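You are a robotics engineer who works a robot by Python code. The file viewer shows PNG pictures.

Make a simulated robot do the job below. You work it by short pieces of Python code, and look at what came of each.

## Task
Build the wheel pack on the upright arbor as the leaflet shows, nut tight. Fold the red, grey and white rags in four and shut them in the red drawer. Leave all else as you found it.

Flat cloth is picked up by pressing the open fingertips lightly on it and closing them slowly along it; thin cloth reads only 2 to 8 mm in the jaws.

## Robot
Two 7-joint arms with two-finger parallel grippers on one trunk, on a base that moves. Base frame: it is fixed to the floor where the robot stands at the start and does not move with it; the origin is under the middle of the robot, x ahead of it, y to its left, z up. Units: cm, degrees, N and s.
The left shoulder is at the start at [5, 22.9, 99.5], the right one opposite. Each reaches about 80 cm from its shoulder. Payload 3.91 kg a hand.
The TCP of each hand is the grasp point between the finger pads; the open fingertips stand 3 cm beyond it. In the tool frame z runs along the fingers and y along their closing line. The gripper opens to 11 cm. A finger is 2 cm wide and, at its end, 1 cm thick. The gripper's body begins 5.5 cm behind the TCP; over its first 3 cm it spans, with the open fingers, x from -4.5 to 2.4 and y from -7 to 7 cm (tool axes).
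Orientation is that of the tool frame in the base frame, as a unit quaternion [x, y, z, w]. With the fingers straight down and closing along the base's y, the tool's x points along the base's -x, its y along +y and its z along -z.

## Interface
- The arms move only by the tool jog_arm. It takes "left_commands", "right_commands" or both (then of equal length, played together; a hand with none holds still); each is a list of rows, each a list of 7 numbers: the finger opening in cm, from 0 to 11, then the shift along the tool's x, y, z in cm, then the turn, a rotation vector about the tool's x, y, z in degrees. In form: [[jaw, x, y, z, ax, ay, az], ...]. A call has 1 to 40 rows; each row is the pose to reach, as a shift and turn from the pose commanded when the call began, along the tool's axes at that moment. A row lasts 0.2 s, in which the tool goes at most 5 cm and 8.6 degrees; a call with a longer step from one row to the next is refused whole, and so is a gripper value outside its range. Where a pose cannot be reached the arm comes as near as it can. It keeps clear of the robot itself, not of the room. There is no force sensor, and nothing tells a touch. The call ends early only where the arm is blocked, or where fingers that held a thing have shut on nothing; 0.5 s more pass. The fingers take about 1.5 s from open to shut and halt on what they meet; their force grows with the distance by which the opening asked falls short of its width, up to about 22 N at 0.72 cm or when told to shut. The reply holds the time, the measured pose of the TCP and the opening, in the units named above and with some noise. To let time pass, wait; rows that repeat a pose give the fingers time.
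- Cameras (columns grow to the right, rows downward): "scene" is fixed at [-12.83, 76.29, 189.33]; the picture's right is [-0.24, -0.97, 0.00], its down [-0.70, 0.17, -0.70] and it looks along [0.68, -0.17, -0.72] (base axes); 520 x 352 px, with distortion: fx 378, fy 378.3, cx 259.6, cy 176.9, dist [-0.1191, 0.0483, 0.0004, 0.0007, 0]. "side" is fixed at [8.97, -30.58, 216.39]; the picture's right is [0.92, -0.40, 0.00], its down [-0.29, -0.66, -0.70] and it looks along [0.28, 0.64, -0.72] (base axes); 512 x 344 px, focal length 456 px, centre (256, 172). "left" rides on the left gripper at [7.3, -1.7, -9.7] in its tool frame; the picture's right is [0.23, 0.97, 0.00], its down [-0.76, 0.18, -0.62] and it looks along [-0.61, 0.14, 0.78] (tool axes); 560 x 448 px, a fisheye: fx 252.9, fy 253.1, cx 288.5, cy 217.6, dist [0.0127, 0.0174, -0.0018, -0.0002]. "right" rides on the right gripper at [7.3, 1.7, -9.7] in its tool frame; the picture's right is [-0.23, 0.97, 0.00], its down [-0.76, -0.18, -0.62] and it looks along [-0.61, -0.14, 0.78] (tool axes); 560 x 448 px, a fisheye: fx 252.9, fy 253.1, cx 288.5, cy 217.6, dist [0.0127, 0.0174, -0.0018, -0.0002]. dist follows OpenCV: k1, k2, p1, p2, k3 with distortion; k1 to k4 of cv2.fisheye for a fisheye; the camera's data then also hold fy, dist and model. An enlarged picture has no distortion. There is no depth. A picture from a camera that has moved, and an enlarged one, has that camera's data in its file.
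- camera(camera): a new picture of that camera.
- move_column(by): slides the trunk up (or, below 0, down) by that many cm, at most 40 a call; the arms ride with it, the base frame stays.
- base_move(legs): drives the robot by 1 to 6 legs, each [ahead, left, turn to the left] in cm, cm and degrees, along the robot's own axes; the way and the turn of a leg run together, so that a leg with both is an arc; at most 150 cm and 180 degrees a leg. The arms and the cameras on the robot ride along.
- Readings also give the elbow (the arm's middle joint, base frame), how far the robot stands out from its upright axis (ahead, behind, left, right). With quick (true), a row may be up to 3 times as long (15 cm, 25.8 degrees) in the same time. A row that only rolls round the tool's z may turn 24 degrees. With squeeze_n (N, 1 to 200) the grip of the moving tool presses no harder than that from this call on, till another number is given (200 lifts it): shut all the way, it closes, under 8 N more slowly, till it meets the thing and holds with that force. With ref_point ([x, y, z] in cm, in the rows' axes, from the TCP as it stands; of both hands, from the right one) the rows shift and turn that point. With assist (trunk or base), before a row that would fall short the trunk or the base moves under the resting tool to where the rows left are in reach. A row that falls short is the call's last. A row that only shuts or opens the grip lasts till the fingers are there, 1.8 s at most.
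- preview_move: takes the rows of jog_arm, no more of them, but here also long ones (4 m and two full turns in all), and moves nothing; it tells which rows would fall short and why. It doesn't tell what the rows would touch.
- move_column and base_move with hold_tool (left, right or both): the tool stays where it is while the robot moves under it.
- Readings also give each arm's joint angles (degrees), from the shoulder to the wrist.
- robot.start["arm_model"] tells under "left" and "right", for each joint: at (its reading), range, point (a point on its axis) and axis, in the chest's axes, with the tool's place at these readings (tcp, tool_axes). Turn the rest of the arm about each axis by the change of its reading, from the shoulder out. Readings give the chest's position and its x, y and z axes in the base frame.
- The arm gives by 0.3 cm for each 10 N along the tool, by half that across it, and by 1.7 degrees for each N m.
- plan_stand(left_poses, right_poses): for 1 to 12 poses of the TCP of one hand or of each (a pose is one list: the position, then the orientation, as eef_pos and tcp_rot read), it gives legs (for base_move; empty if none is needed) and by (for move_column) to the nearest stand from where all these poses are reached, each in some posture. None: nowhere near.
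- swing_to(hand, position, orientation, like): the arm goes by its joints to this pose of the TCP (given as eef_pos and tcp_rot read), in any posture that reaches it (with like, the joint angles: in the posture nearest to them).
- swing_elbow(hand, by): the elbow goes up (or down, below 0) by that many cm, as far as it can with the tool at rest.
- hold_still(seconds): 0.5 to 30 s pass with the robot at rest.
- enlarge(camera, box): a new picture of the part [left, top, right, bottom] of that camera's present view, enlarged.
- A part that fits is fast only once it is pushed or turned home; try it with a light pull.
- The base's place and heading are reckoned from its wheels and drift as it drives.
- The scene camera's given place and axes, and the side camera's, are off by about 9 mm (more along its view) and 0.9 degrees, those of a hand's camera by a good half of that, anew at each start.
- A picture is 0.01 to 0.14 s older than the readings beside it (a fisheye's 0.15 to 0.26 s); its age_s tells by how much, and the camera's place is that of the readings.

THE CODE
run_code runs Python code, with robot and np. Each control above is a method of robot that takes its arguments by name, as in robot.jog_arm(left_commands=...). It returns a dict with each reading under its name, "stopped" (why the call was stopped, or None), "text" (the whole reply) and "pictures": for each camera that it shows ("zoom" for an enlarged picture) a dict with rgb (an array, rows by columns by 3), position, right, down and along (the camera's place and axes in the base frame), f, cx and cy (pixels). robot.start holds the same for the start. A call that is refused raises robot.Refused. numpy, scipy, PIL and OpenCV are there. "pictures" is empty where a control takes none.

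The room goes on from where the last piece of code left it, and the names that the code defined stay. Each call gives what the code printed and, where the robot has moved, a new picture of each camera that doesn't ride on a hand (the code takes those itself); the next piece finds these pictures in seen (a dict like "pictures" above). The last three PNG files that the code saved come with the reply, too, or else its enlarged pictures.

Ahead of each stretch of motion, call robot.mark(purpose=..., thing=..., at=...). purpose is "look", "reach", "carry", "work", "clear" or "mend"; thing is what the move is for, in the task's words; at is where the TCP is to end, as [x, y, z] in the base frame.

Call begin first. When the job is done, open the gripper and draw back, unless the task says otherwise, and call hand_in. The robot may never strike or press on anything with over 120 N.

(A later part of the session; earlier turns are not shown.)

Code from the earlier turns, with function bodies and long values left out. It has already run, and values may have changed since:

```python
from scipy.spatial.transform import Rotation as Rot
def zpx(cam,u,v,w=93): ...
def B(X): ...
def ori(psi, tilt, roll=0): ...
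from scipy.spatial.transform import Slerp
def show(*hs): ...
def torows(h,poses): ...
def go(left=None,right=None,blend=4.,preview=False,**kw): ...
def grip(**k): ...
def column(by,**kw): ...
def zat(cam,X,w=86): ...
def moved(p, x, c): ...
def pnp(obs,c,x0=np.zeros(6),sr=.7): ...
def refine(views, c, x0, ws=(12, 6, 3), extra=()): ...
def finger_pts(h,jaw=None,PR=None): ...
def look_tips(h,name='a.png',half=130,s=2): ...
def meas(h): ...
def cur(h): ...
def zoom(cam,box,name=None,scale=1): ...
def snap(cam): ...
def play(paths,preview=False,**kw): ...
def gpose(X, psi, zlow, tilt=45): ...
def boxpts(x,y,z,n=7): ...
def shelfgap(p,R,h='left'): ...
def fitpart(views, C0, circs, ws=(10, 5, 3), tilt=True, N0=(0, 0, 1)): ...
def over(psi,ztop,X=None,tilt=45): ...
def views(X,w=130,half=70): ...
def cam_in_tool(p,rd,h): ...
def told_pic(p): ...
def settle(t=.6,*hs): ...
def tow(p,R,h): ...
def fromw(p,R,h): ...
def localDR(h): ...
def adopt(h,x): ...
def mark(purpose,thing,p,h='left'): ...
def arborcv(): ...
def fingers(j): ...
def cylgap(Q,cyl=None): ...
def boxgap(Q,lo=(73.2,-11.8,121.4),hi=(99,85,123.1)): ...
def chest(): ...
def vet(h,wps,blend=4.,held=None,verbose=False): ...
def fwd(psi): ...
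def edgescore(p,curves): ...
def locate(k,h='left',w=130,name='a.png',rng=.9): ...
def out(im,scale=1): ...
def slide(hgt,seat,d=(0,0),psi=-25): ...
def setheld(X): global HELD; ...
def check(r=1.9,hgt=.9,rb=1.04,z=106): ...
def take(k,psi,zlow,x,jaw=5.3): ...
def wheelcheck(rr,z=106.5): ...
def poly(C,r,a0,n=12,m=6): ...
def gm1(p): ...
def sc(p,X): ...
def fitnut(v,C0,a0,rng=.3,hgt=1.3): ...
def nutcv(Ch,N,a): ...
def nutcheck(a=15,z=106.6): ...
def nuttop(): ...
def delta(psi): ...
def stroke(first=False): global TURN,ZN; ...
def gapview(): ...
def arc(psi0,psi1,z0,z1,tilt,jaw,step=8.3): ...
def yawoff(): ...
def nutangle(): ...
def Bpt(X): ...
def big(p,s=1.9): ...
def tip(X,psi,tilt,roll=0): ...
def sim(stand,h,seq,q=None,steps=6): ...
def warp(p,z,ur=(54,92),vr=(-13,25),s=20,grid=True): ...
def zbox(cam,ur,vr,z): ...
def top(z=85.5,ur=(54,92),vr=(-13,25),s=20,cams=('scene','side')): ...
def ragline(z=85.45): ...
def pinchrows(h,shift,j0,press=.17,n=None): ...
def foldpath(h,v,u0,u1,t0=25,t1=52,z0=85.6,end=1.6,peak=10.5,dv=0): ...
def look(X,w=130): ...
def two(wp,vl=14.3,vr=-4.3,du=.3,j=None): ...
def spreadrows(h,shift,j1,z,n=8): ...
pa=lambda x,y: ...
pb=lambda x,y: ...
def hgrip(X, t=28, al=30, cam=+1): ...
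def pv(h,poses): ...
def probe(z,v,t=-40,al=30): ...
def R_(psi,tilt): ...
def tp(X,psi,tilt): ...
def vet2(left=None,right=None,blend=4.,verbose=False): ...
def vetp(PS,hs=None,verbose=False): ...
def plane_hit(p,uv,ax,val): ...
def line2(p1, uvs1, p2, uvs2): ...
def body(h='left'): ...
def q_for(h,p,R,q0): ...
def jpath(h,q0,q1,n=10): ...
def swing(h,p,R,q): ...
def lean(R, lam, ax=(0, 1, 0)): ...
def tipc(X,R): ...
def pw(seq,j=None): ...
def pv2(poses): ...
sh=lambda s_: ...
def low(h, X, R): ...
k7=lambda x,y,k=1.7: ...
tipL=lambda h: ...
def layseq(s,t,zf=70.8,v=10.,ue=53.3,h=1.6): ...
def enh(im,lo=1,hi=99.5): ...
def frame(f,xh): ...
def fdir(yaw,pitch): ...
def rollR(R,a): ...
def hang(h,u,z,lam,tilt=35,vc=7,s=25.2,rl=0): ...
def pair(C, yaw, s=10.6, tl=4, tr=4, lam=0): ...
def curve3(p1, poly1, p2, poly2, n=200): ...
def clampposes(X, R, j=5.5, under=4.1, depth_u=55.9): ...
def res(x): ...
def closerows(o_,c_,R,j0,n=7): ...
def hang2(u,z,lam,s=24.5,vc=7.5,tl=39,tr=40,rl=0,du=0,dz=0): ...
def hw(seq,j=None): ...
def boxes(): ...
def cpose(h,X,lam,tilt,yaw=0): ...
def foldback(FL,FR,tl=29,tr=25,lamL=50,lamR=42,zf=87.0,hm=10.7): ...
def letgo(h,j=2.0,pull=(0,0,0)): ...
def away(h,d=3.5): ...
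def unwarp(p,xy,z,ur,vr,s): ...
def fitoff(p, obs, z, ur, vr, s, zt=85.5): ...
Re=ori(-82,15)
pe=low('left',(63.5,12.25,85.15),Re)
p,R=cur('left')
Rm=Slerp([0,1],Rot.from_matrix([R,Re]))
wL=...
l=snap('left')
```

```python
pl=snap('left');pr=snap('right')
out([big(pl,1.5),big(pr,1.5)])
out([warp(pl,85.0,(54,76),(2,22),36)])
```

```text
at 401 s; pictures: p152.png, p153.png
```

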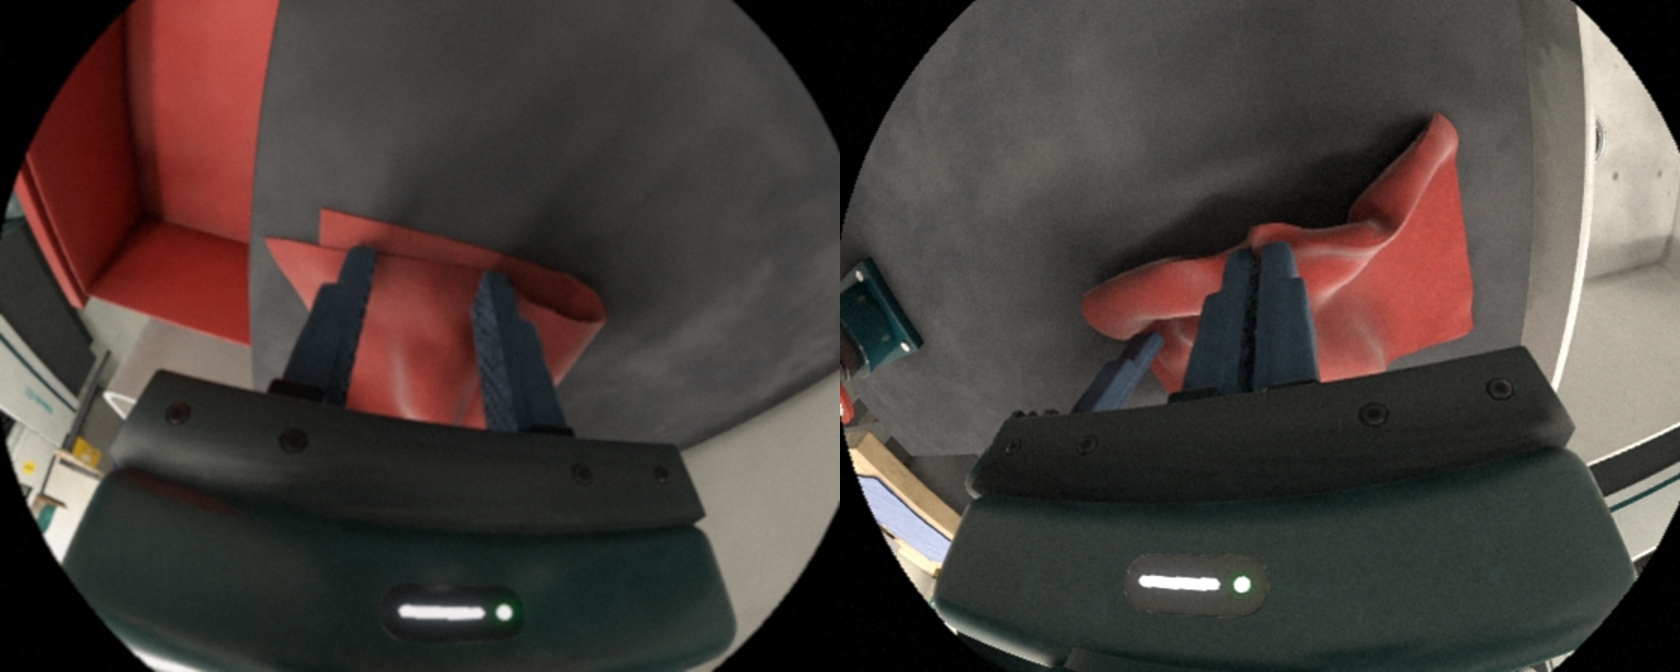

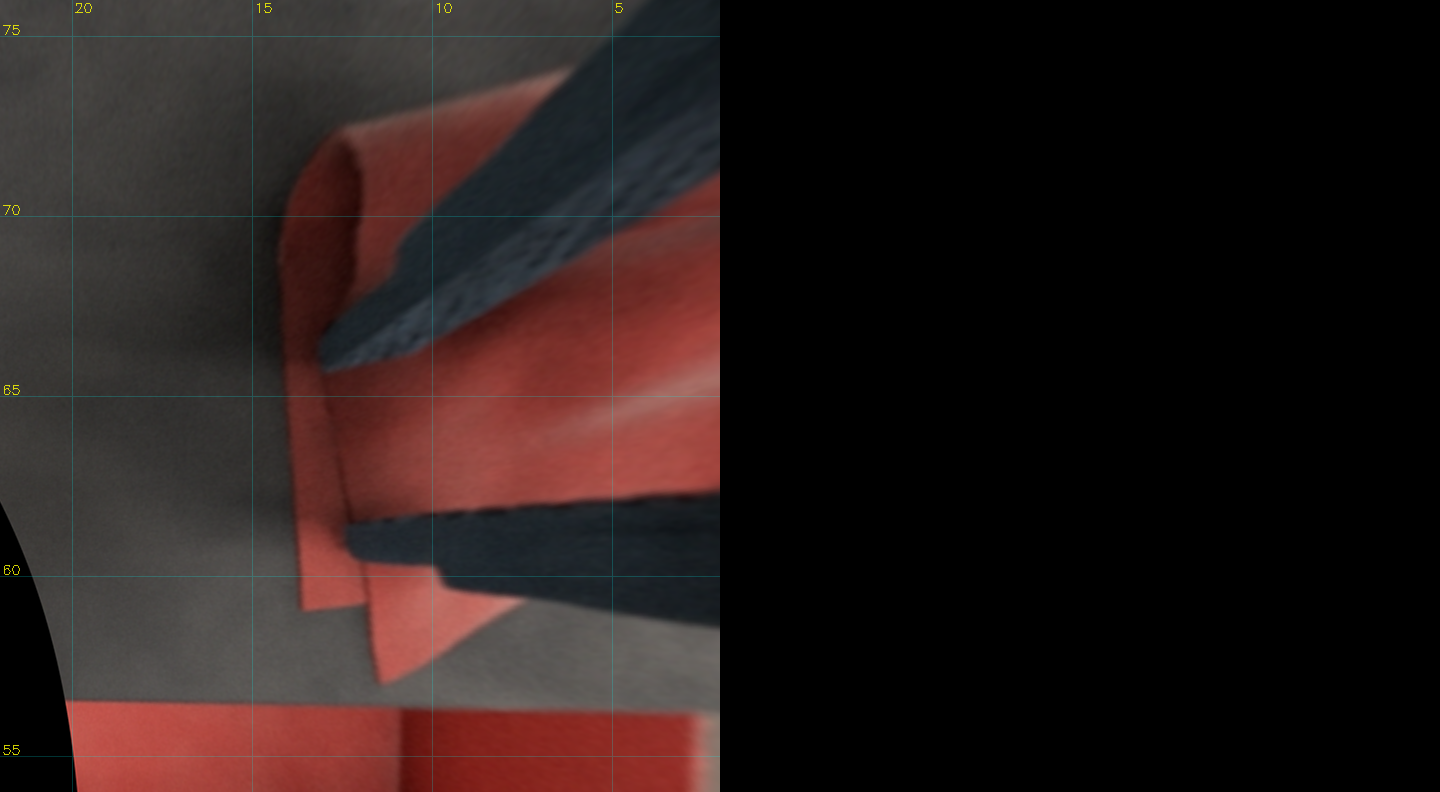

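```python
pL,RL=cur('left');pR,RR=cur('right')
mark('mend','red rag',pL+[0,8.5,0],'left')
go(left=[(pL+[-.2,3.5,0],RL,None,1.0)],right=[(pR+[0,1.5,-1.6],RR,None,1.0)])
pl=snap('left')
out([warp(pl,85.0,(54,76),(2,24),30),warp(zbox('side',(52,84),(-12,26),85.5),85.5,(54,78),(-10,22),27)])
```

```text
left t=402.0 at [63.25 16.41 88.51] off [ 0.06 -0.11  0.21] rot off [-0.26 -0.15  0.08] jaw 4.01 q [ 40.  18. -36.  86.  48. -98. -43.] elbow [38. 38. 98.]
right t=402.0 at [70.76  4.92 92.13] off [ 0.02  0.   -0.06] rot off [-0.03 -0.13  0.21] jaw 0.24 q [  88.    1. -107.   52.   95.  -73. -127.] elbow [ 48. -15. 118.]
at 402 s; pictures: scene, side, p154.png
```

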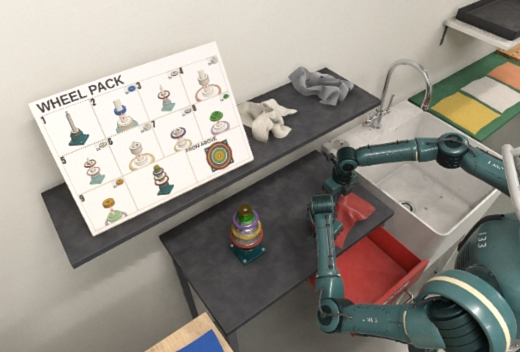

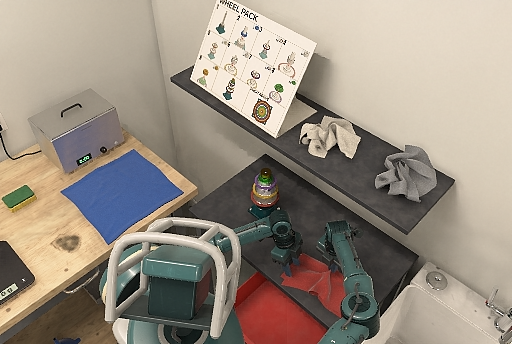

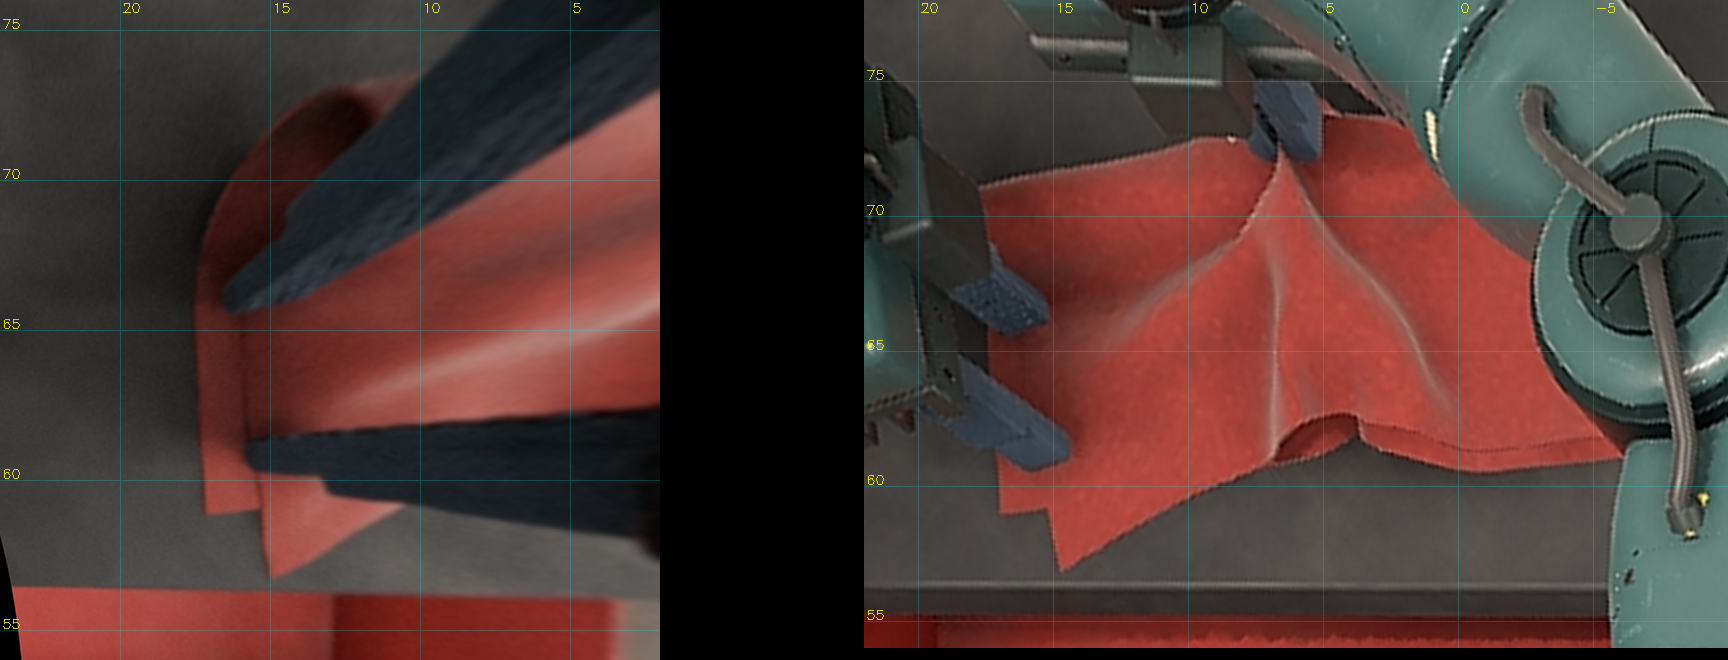

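```python
pL,RL=cur('left');pR,RR=cur('right')
go(left=[(pL+[0,2.0,0],RL,None,1.0)],right=[(pR+[0,1.3,-2.4],RR,None,1.0)])
pL,RL=cur('left');pR,RR=cur('right')
L=[(pL,RL,4)]*3+[(pL+[0,.1+.42*k,0],RL,4) for k in range(1,8)]
Rr=[(pR,RR,1.2),(pR,RR,2.4),(pR+[0,0,.3],RR,3)]+[(pR+[.25*k,0,.3+.9*k],RR,3+.1*k) for k in range(1,8)]
play({'left':L,'right':Rr});show('left','right')
pl=snap('left');pr=snap('right')
out([warp(pr,85.3,(54,78),(-10,26),23),warp(zbox('side',(52,84),(-12,26),85.5),85.5,(54,78),(-10,26),23)])
look((66,7,86),150)
```

```text
left t=403.1 at [63.29 18.42 88.49] off [ 0.09 -0.1   0.19] rot off [-0.26 -0.15  0.08] jaw 4.01 q [ 39.  20. -35.  87.  49. -98. -44.] elbow [37. 39. 98.]
right t=403.1 at [70.71  6.2  89.83] off [-0.02 -0.02  0.04] rot off [-0.06 -0.24  0.32] jaw 0.24 q [  85.   -2. -107.   47.   94.  -71. -128.] elbow [ 48. -13. 116.]
left t=406.0 at [63.3  21.48 88.51] off [ 0.11 -0.08  0.21] rot off [-0.32 -0.03  0.22] jaw 4.01 q [ 38.  24. -33.  88.  51. -98. -47.] elbow [36. 41. 98.]
right t=406.0 at [72.53  6.22 96.36] off [ 0.05  0.   -0.03] rot off [-0.34  0.06  0.31] jaw 3.62 q [  90.   -4. -104.   42.   97.  -78. -132.] elbow [ 48. -12. 120.]
at 406 s; pictures: scene, side, p155.png, p156.png
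```

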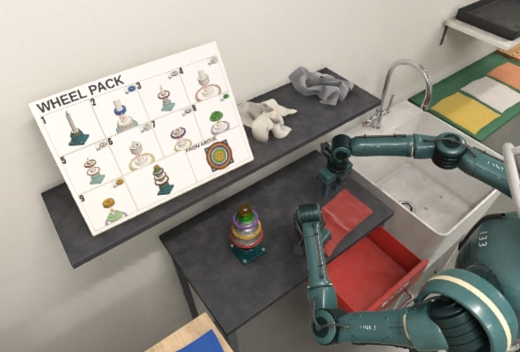

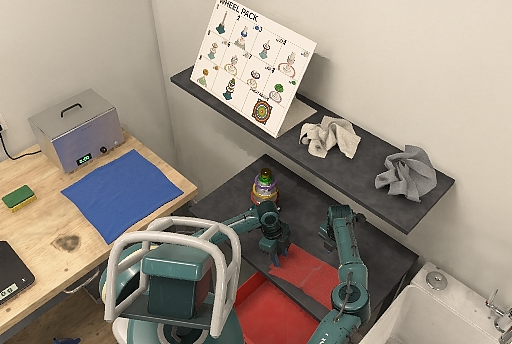

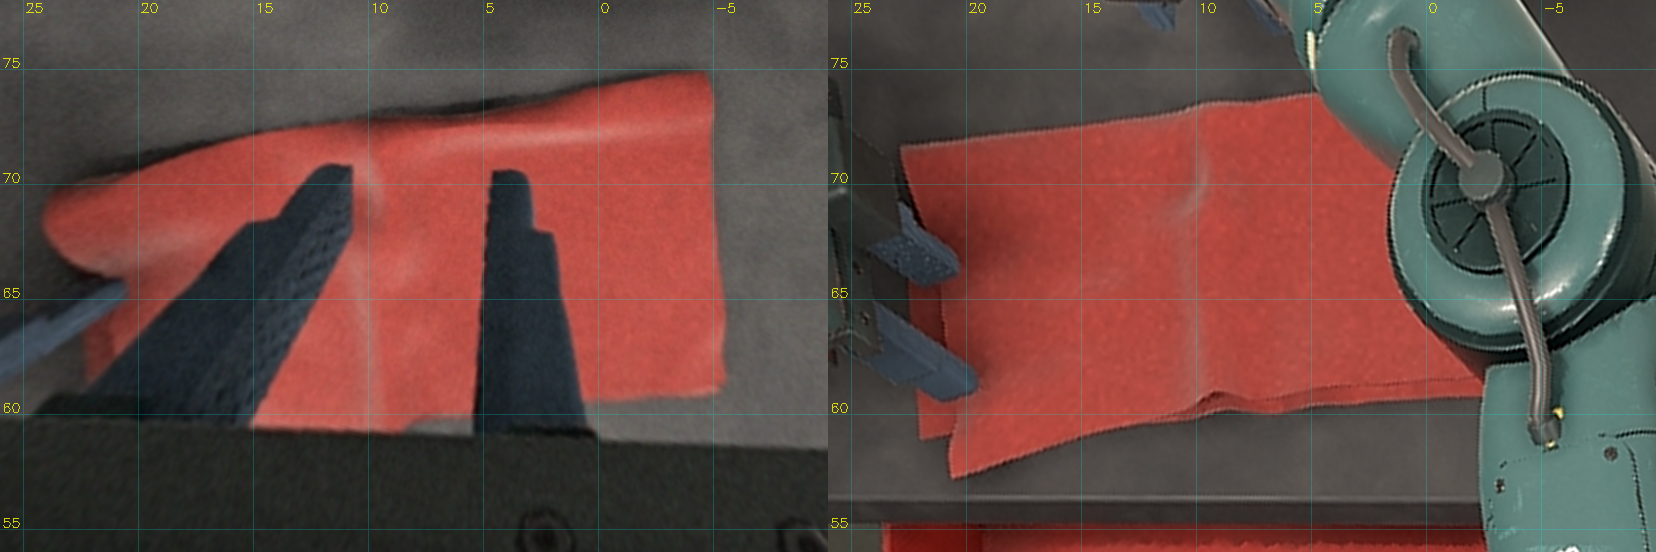

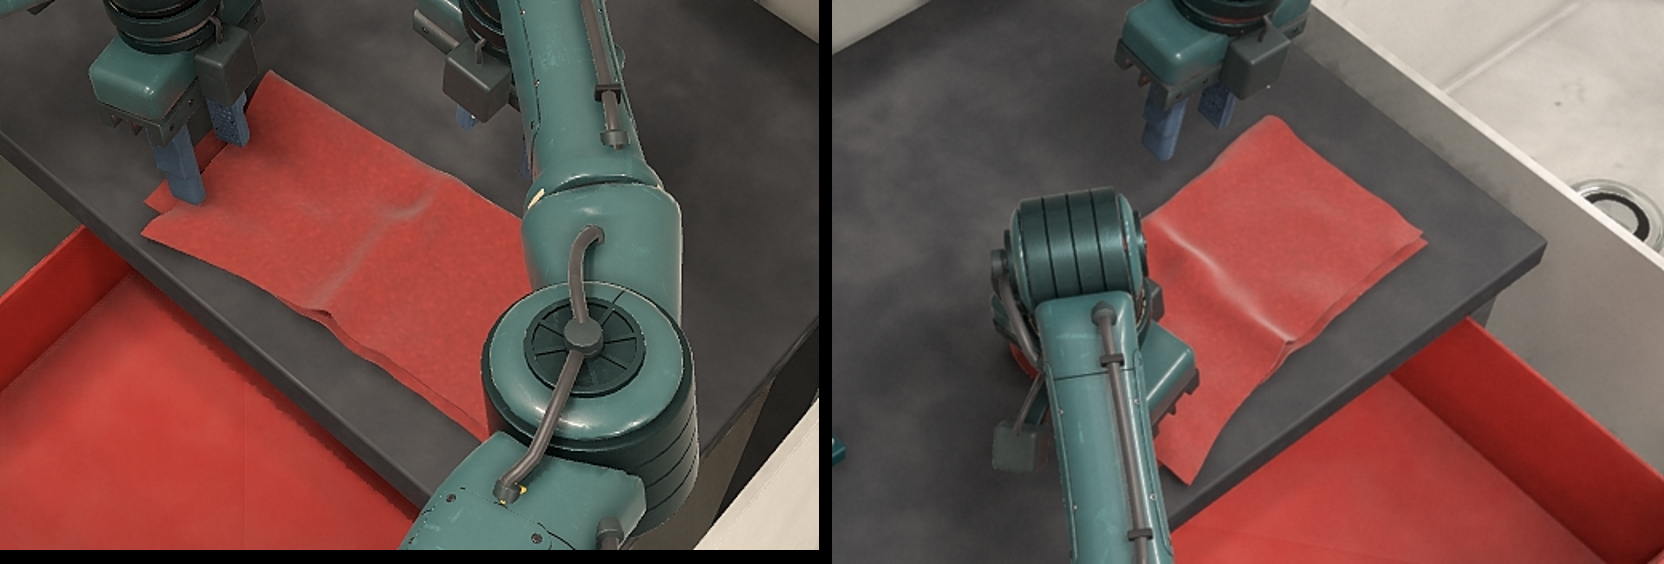

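```python
pL,RL=cur('left')
R1=ori(-82,6)
X1=np.array([63.0,17.6,86.2])
p1=low('left',X1,R1)
print(pL,p1,tipL('left'))
mark('mend','red rag',p1+[2.4,1,-.8],'left')
go(left=[(pL+[0,-.4,1.3],None,None,1.2),(p1+[0,.5,.4],R1,4.0,1.4),(p1,R1,4,1.)],blend=1)
pl=snap('left');pr=snap('right')
out([warp(pl,85.0,(54,78),(-10,26),23),warp(zbox('side',(52,84),(-12,26),85.5),85.5,(54,78),(-10,26),23)])
```

```text
[63.19 21.56 88.31] [62.96 17.91 89.29] [63.3  20.79 85.41]
left t=407.6 at [63.04 17.92 89.29] off [0.08 0.01 0.  ] rot off [-0.14  0.15 -0.12] jaw 4.01 q [  43.   18.  -40.   86.   45. -104.  -40.] elbow [39. 38. 99.]
at 408 s; pictures: scene, side, p157.png
```

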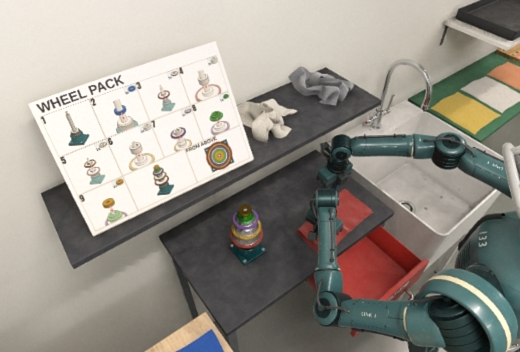

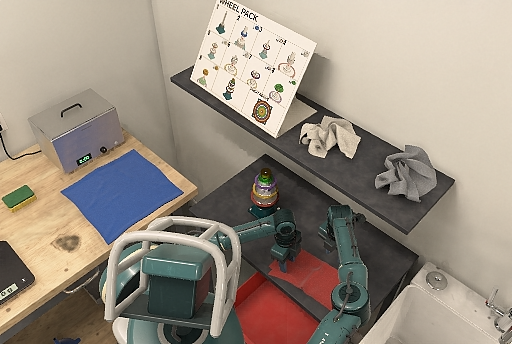

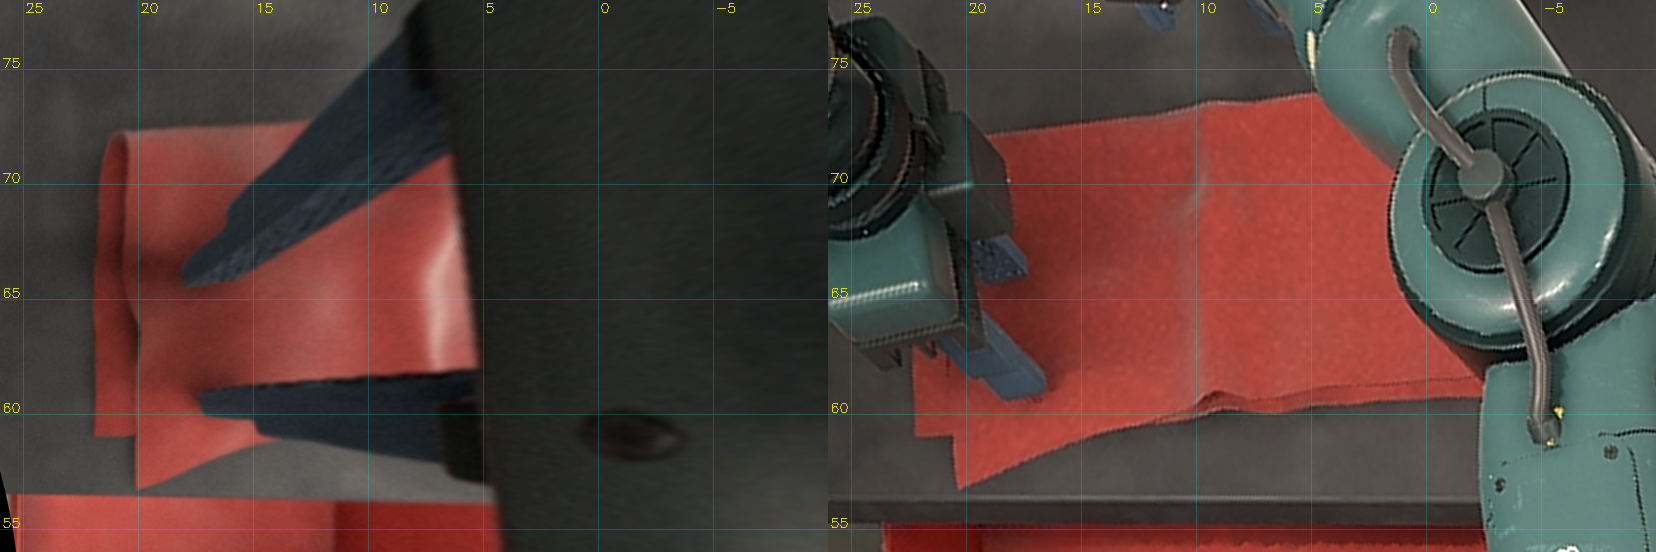

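```python
p2=low('left',[63.0,17.6,85.3],R1)
R2=ori(-85,6)
p3=low('left',[65.6,19.0,85.3],R2)
go(left=[(p2,R1,None,.8),(p3,R2,None,.7)],blend=.15)
pl=snap('left')
out([warp(pl,85.0,(54,78),(-10,26),23),warp(zbox('side',(52,84),(-12,26),85.5),85.5,(54,78),(-10,26),23)])
```

```text
left t=409.3 at [65.61 19.24 88.56] off [ 0.03 -0.07  0.17] rot off [-0.18  0.09 -0.14] jaw 4.03 q [  46.   18.  -41.   78.   46. -101.  -48.] elbow [ 40.  38. 101.]
at 409 s; pictures: scene, side, p158.png
```

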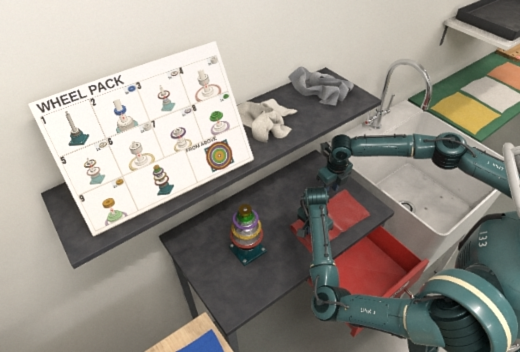

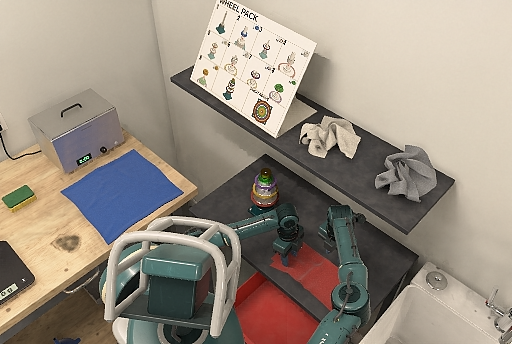

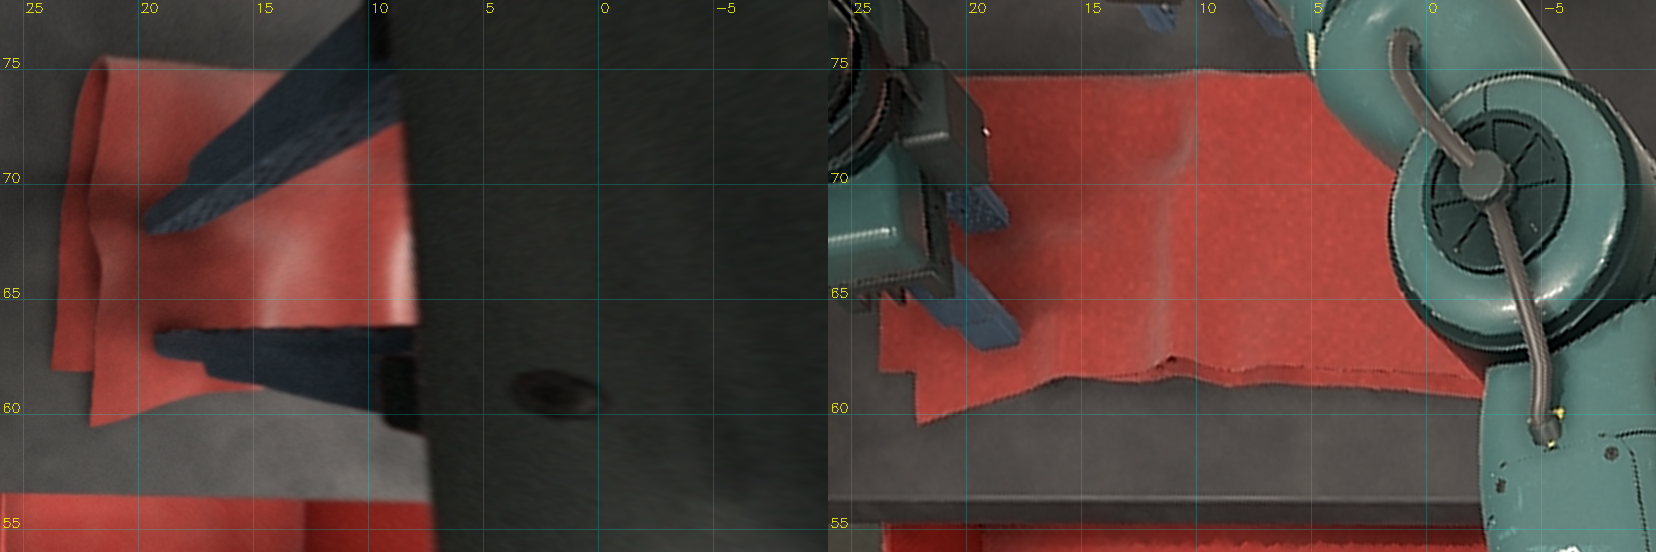

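```python
pL,RL=cur('left')
Rn=ori(0,10)
pn=low('left',[62.1,9.4,87.6],Rn)
Lw=[(pL+[0,0,2.6],RL,None,1.6),(pn+[0,1.5,1.6],ori(-12,10),6,3),(pn,Rn,6,2)]
vet2(left=Lw,blend=2)
go(left=Lw,blend=2,preview=True)
```

```text
left 20 rows {'ik': (-0.0, 19), 'table.f': (1.1, 0)} q range [  36.   -2.  -41.   79.   14. -112.  -47.] [  48.   18.  -35.   92.   47. -103.   39.]
hand-hand 3.4 at row 18
every row is in reach
at 409 s; pictures: scene, side
```

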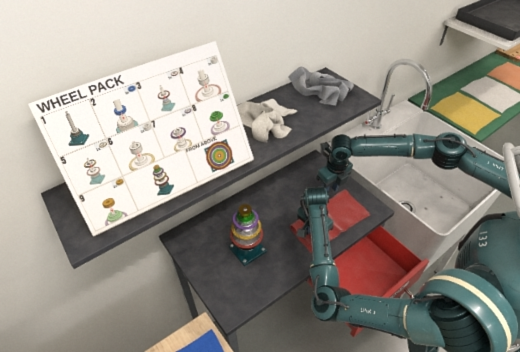

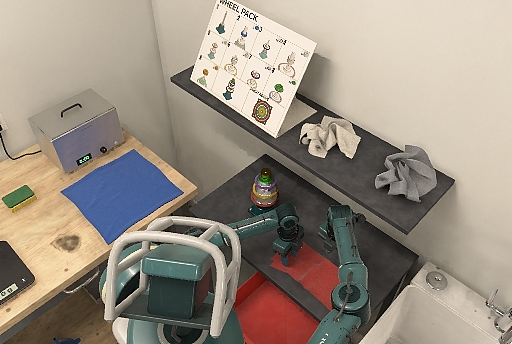

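```python
mark('reach','red rag',pn-[0,0,2.3],'left')
go(left=Lw,blend=2)
pl=snap('left');pr=snap('right')
ur=(55,79);vr=(-9,27)
out([warp(pl,85.0,ur,vr,23),warp(pr,85.3,ur,vr,23),warp(zbox('scene',ur,vr,85.5),85.5,ur,vr,23),warp(zbox('side',ur,vr,85.5),85.5,ur,vr,23)])
```

```text
left t=413.6 at [61.65  9.43 90.69] off [ 0.07  0.03 -0.04] rot off [-0.04  0.03 -0.18] jaw 5.83 q [  36.   -2.  -35.   88.   14. -111.   39.] elbow [37. 27. 96.]
at 414 s; pictures: scene, side, p159.png
```

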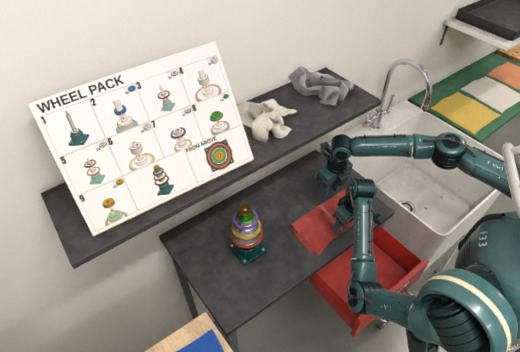

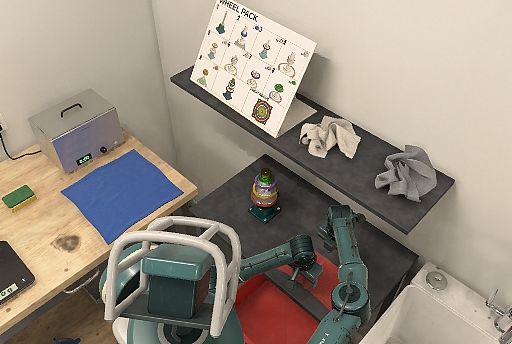

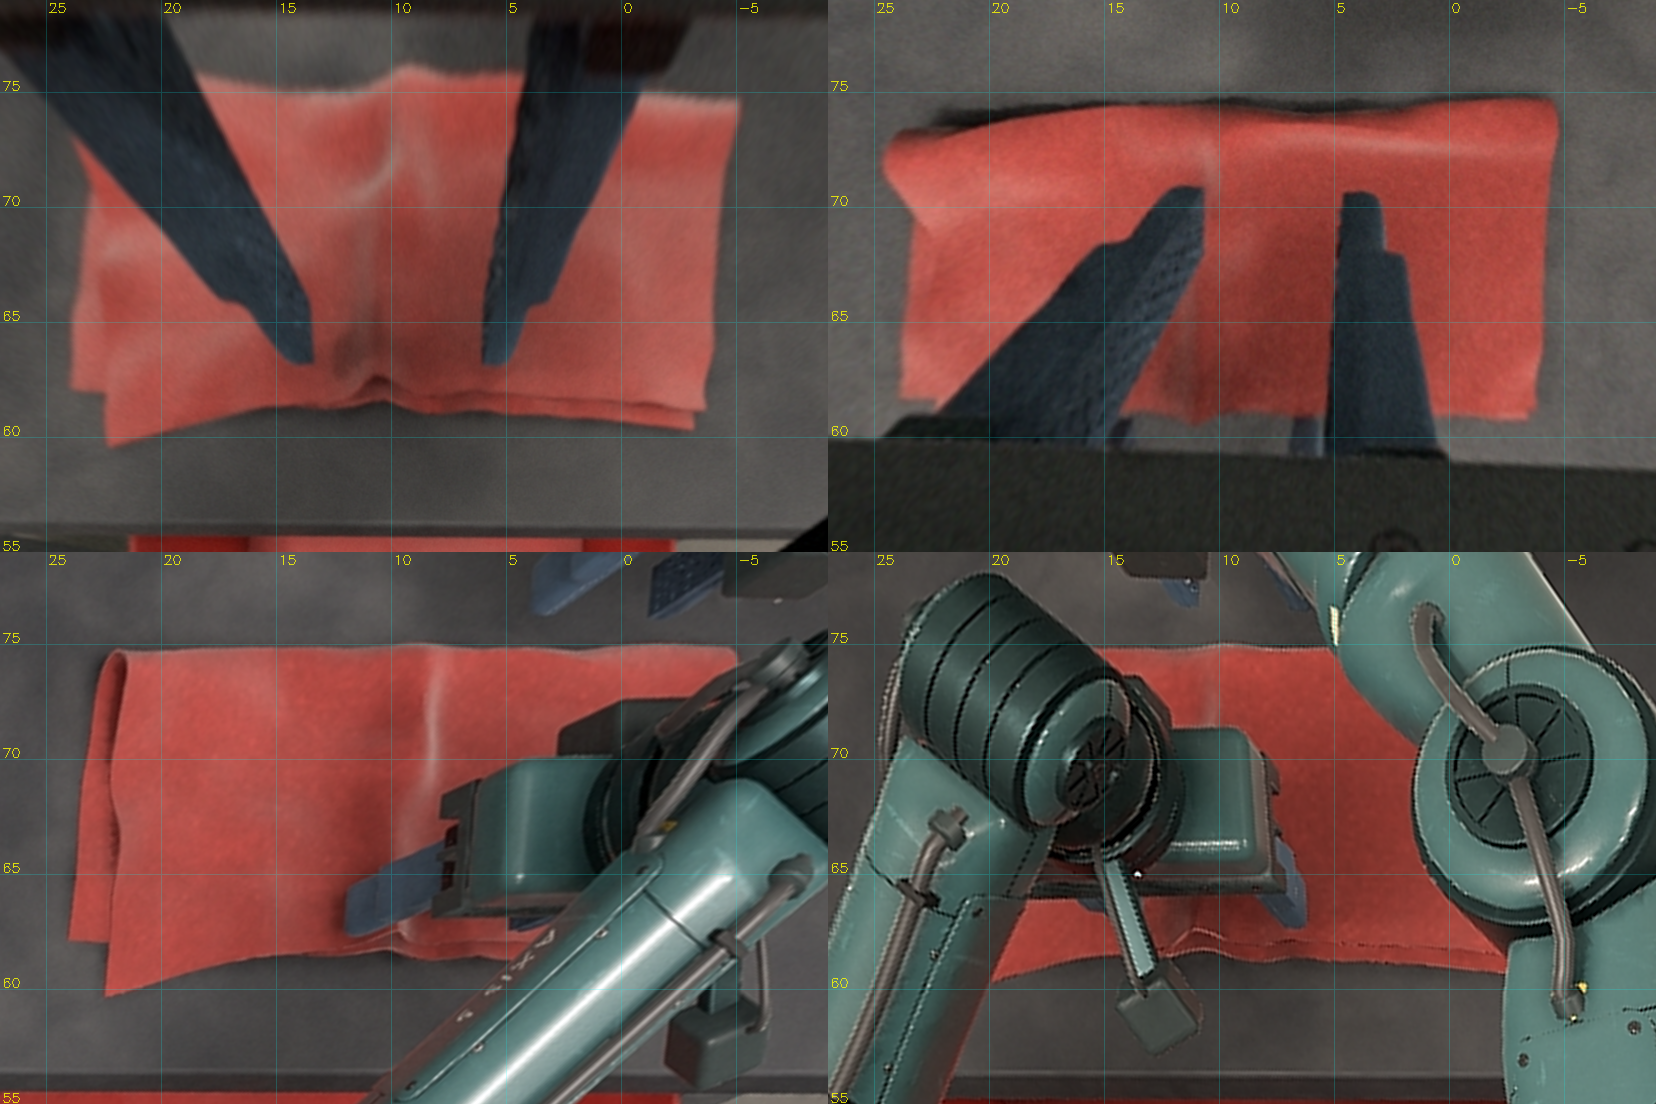

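```python
for u,t in((73.6,-10),(72,-8),(70.6,-6),(70.6,-3)):
    Rf=ori(176,t);pf=low('right',[u,9.2,85.5],Rf)
    print(u,t);go(right=[(pf+[0,0,3],Rf,6,2),(pf,Rf,6,2)],preview=True)
for t in (10,7,5):
    Rn=ori(-4,t);pn=low('left',[62.3,10.0,85.3],Rn)
    print(t);go(left=[(pn,Rn,6,2),(pn+[-3,0,0],Rn,6,2)],preview=True)
```

```text
73.6 -10
every row is in reach
72 -8
every row is in reach
70.6 -6
every row is in reach
70.6 -3
every row is in reach
10
every row is in reach
7
every row is in reach
5
every row is in reach
at 414 s; pictures: scene, side
```

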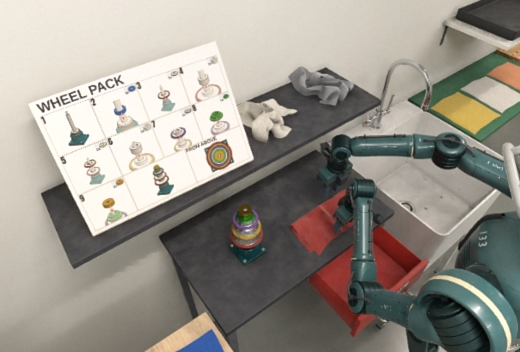

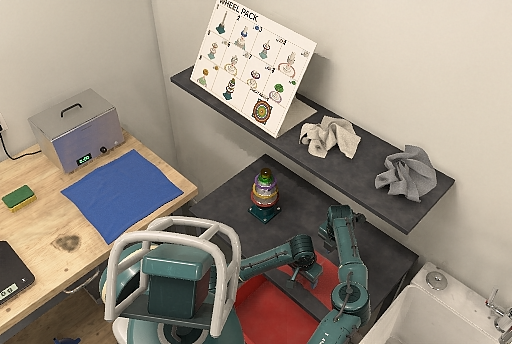

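```python
Rn=ori(-4,9);pn=low('left',[62.6,10.0,85.33],Rn)
Rf=ori(176,-8);pf=low('right',[73.8,9.15,85.55],Rf)
Lw=[(pn+[0,0,1.0],Rn,6,1.5),(pn,Rn,6,.5)];Rw=[(pf+[0,0,2.5],Rf,6,2.2),(pf+[0,0,1.0],Rf,6,1.5),(pf,Rf,6,.5)]
vet2(Lw,Rw,blend=1)
print(pn,pf)
go(Lw,Rw,blend=1,preview=True)
```

```text
left 7 rows {'ik': (-0.0, 6), 'table.f': (0.0, 6)} q range [  36.   -2.  -35.   86.   14. -111.   35.] [  36.   -0.  -35.   88.   16. -107.   38.]
right 7 rows {'ik': (-0.0, 6), 'table.f': (0.2, 6), 'shelf': (2.9, 0)} q range [  80.  -16. -107.   22.   94.  -76. -136.] [  89.   -5. -104.   41.   96.  -70. -132.]
hand-hand -1.2 at row 6
[62.13 10.03 88.45] [73.38  9.18 88.66]
every row is in reach
at 414 s; pictures: scene, side
```

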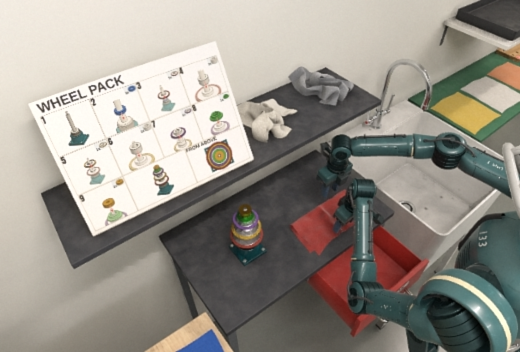

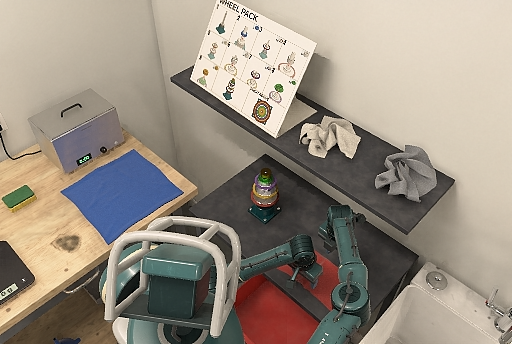

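```python
for du,tl,tr in((0,17,-8),(0,20,-9),(-3,12,-2),(-3,15,-4),(-4,10,0),(-4,8,1)):
    Rn=ori(-4,tl);pn=low('left',[62.6+du,10.0,85.33],Rn)
    Rf=ori(176,tr);pf=low('right',[73.8+du,9.15,85.55],Rf)
    print(du,tl,tr)
    vet2([(pn,Rn,6,1)],[(pf,Rf,6,1)])
```

```text
0 17 -8
left 9 rows {'ik': (-0.0, 8), 'table.f': (0.0, 8)} q range [  32.   -2.  -38.   89.   12. -110.   37.] [  36.    2.  -35.   93.   14. -103.   39.]
right 9 rows {'ik': (-0.0, 8), 'table.f': (0.2, 8), 'shelf': (2.8, 0)} q range [  80.  -16. -107.   21.   94.  -77. -136.] [  90.   -5. -104.   41.   97.  -70. -132.]
hand-hand 0.8 at row 8
0 20 -9
left 9 rows {'ik': (-0.0, 8), 'table.f': (0.0, 8)} q range [  31.   -2.  -39.   89.   10. -110.   37.] [  36.    3.  -35.   95.   14. -101.   39.]
right 9 rows {'ik': (-0.0, 8), 'table.f': (0.2, 8), 'shelf': (2.8, 0)} q range [  81.  -15. -107.   26.   93.  -77. -134.] [  90.   -5. -104.   41.   96.  -69. -131.]
hand-hand 1.7 at row 8
-3 12 -2
left 9 rows {'ik': (-0.0, 8), 'table.f': (0.0, 8)} q range [  30.   -2.  -37.   89.   13. -111.   38.] [  36.    2.  -35.   96.   14. -109.   39.]
right 9 rows {'ik': (-0.0, 8), 'table.f': (0.2, 8), 'shelf': (2.8, 0)} q range [  81.  -12. -106.   30.   96.  -77. -133.] [  90.   -5. -104.   42.   97.  -74. -131.]
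hand-hand 1.8 at row 8
-3 15 -4
left 9 rows {'ik': (-0.0, 8), 'table.f': (0.0, 8)} q range [  29.   -2.  -38.   89.   12. -111.   38.] [  36.    3.  -35.   98.   14. -107.   39.]
right 9 rows {'ik': (-0.0, 8), 'table.f': (0.2, 8), 'shelf': (2.8, 0)} q range [  82.  -10. -107.   35.   95.  -77. -131.] [  90.   -4. -104.   42.   97.  -72. -129.]
hand-hand 2.7 at row 8
-4 10 0
left 10 rows {'ik': (-0.0, 9), 'table.f': (0.0, 9)} q range [  30.   -2.  -37.   89.   14. -111.   38.] [  36.    1.  -35.   96.   14. -111.   39.]
right 10 rows {'ik': (-0.0, 9), 'table.f': (0.2, 9), 'shelf': (2.7, 0)} q range [  81.  -11. -106.   32.   97.  -77. -132.] [  90.   -4. -104.   42.   97.  -75. -131.]
hand-hand 2.0 at row 9
-4 8 1
left 9 rows {'ik': (-0.0, 8), 'table.f': (0.0, 8)} q range [  31.   -2.  -36.   89.   14. -112.   37.] [  36.    1.  -35.   94.   15. -111.   39.]
right 9 rows {'ik': (-0.0, 8), 'table.f': (0.2, 8), 'shelf': (2.8, 0)} q range [  81.  -13. -105.   29.   97.  -77. -134.] [  89.   -5. -104.   42.   98.  -76. -132.]
hand-hand 1.5 at row 8
at 414 s; pictures: none, as the robot has not moved
```

```python
Rn=ori(-4,11);pn=low('left',[62.6,10.0,85.3],Rn)
Rf=ori(176,-1);pf=low('right',[70.0,9.15,88.2],Rf)
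mark('work','red rag',pn+[-3.8,0,0],'left')
Lw=[(pn,Rn,6,.9),(pn+[-3.8,0,0],Rn,6,.9)]
pR,RR=cur('right')
Rw=[(pR+[0,1.8,-1],ori(176,-4),6,1),(pf,Rf,6,1)]
vet2(Lw,Rw,blend=.15)
go(Lw,Rw,blend=.15)
pl=snap('left');pr=snap('right')
ur=(52,76);vr=(-9,27)
out([warp(pl,85.0,ur,vr,23),warp(pr,85.3,ur,vr,23),warp(zbox('scene',ur,vr,85.5),85.5,ur,vr,23),warp(zbox('side',ur,vr,85.5),85.5,ur,vr,23)])
```

```text
left 8 rows {'ik': (-0.0, 7), 'table.f': (0.0, 3)} q range [  30.   -1.  -37.   88.   14. -110.   35.] [  36.    2.  -35.   97.   15. -107.   38.]
right 8 rows {'ik': (-0.0, 7), 'table.f': (2.9, 7), 'shelf': (2.3, 0)} q range [  85.   -9. -105.   35.   97.  -78. -132.] [  90.   -6. -104.   40.   97.  -77. -130.]
hand-hand 3.2 at row 3
left t=415.7 at [58.43 10.03 88.55] off [ 0.2  -0.01  0.12] rot off [-0.04 -0.08  0.1 ] jaw 5.83 q [  30.    1.  -37.   96.   13. -110.   38.] elbow [34. 29. 94.]
right t=415.7 at [70.03  9.15 91.23] off [ 0.09 -0.01  0.01] rot off [-0.03  0.08  0.1 ] jaw 6.0 q [  84.   -9. -104.   36.   96.  -77. -130.] elbow [ 47.  -9. 116.]
at 416 s; pictures: scene, side, p160.png
```

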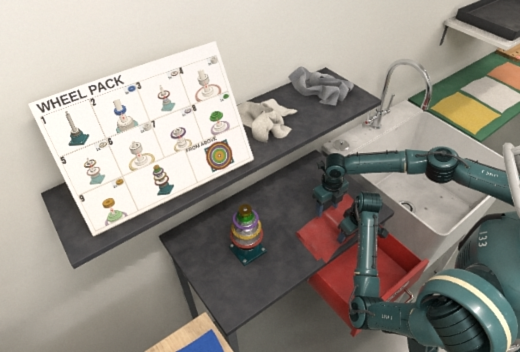

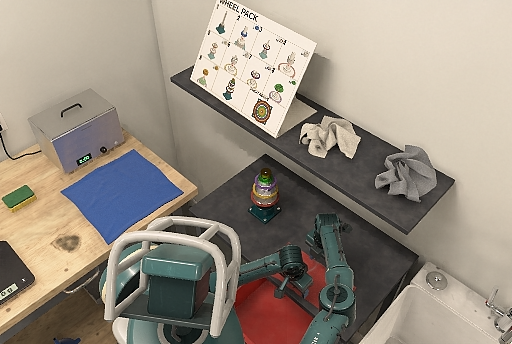

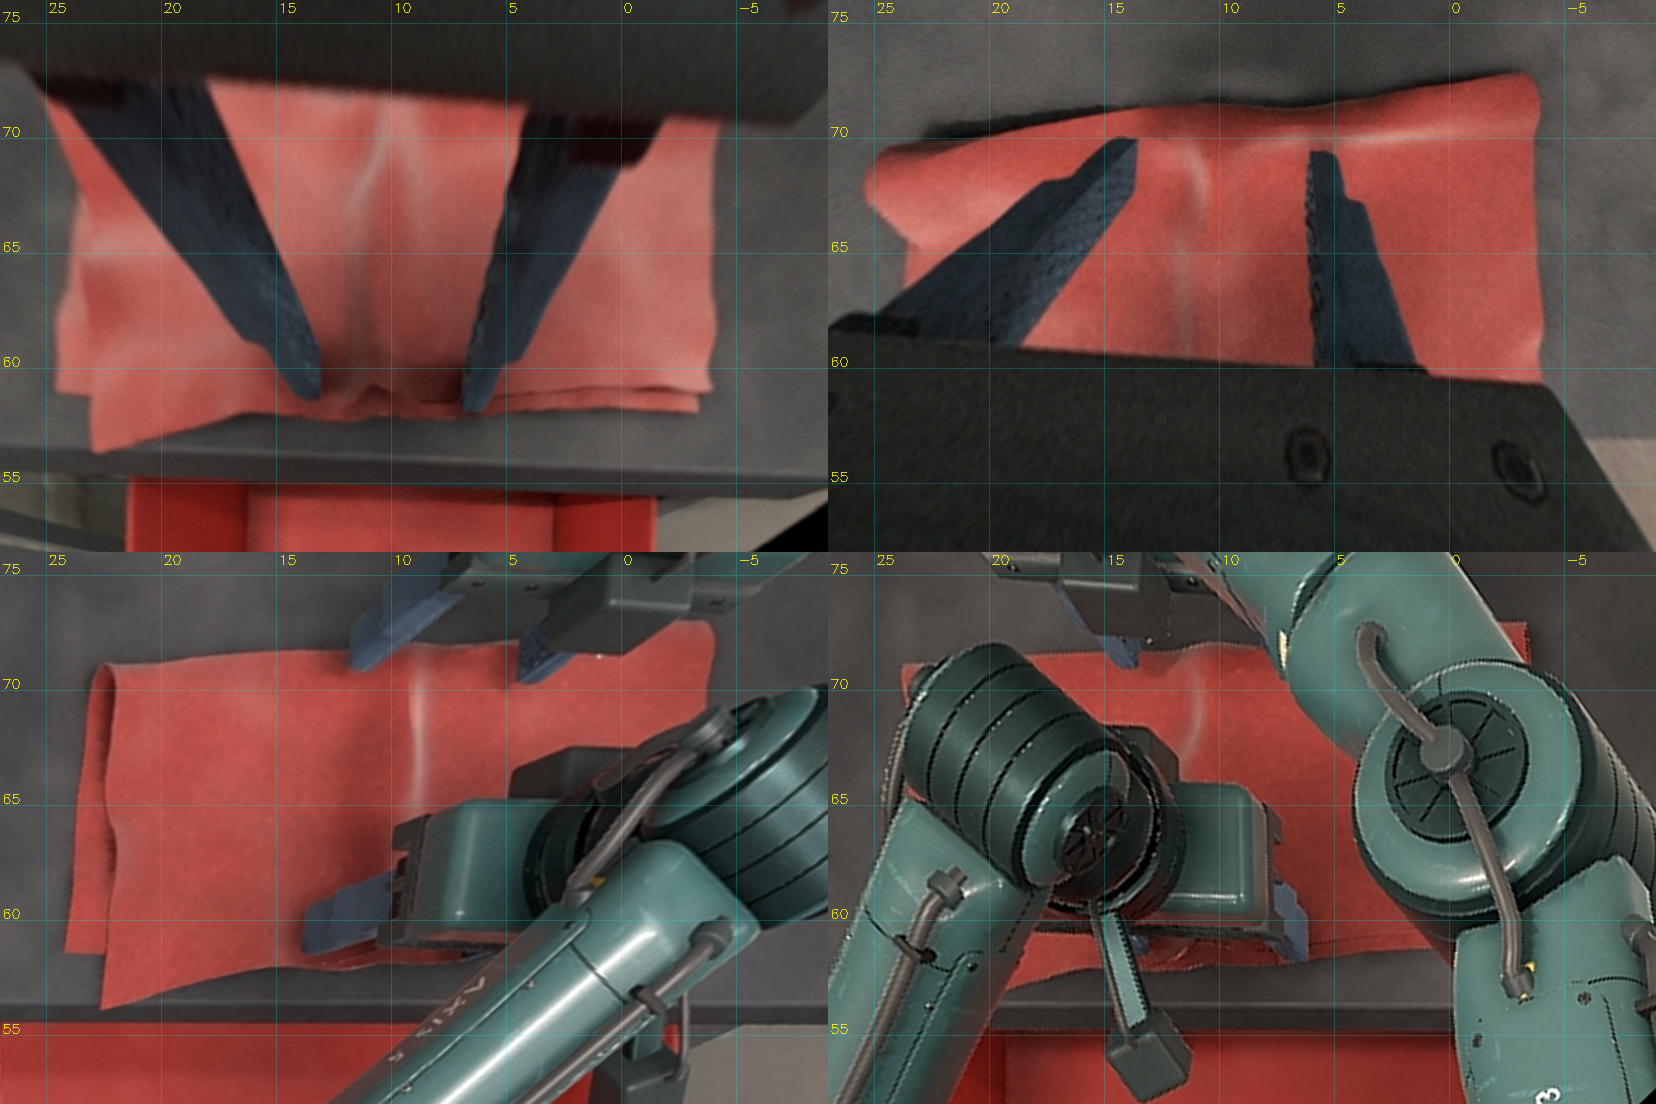

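```python
Rf=ori(180,-1);pf=low('right',[70.5,9.9,85.5],Rf)
mark('reach','red rag',pf,'right')
go(right=[(pf+[0,0,1.2],Rf,6,1.2),(pf,Rf,6,.5)],blend=.6)
show('left')
pr=snap('right')
out([warp(pr,85.3,ur,vr,23),warp(zbox('scene',ur,vr,85.5),85.5,ur,vr,23)])
```

```text
right t=417.1 at [70.43  9.93 88.58] off [-0.02  0.03  0.06] rot off [0.04 0.06 0.06] jaw 6.0 q [  80.  -15. -103.   25.   95.  -76. -139.] elbow [ 46.  -7. 114.]
left t=417.1 at [58.37 10.03 88.57] off [ 0.14 -0.01  0.14] rot off [ 0.07 -0.11  0.11] jaw 5.83 q [  30.    1.  -37.   96.   13. -110.   38.] elbow [34. 29. 94.]
at 417 s; pictures: scene, side, p161.png
```

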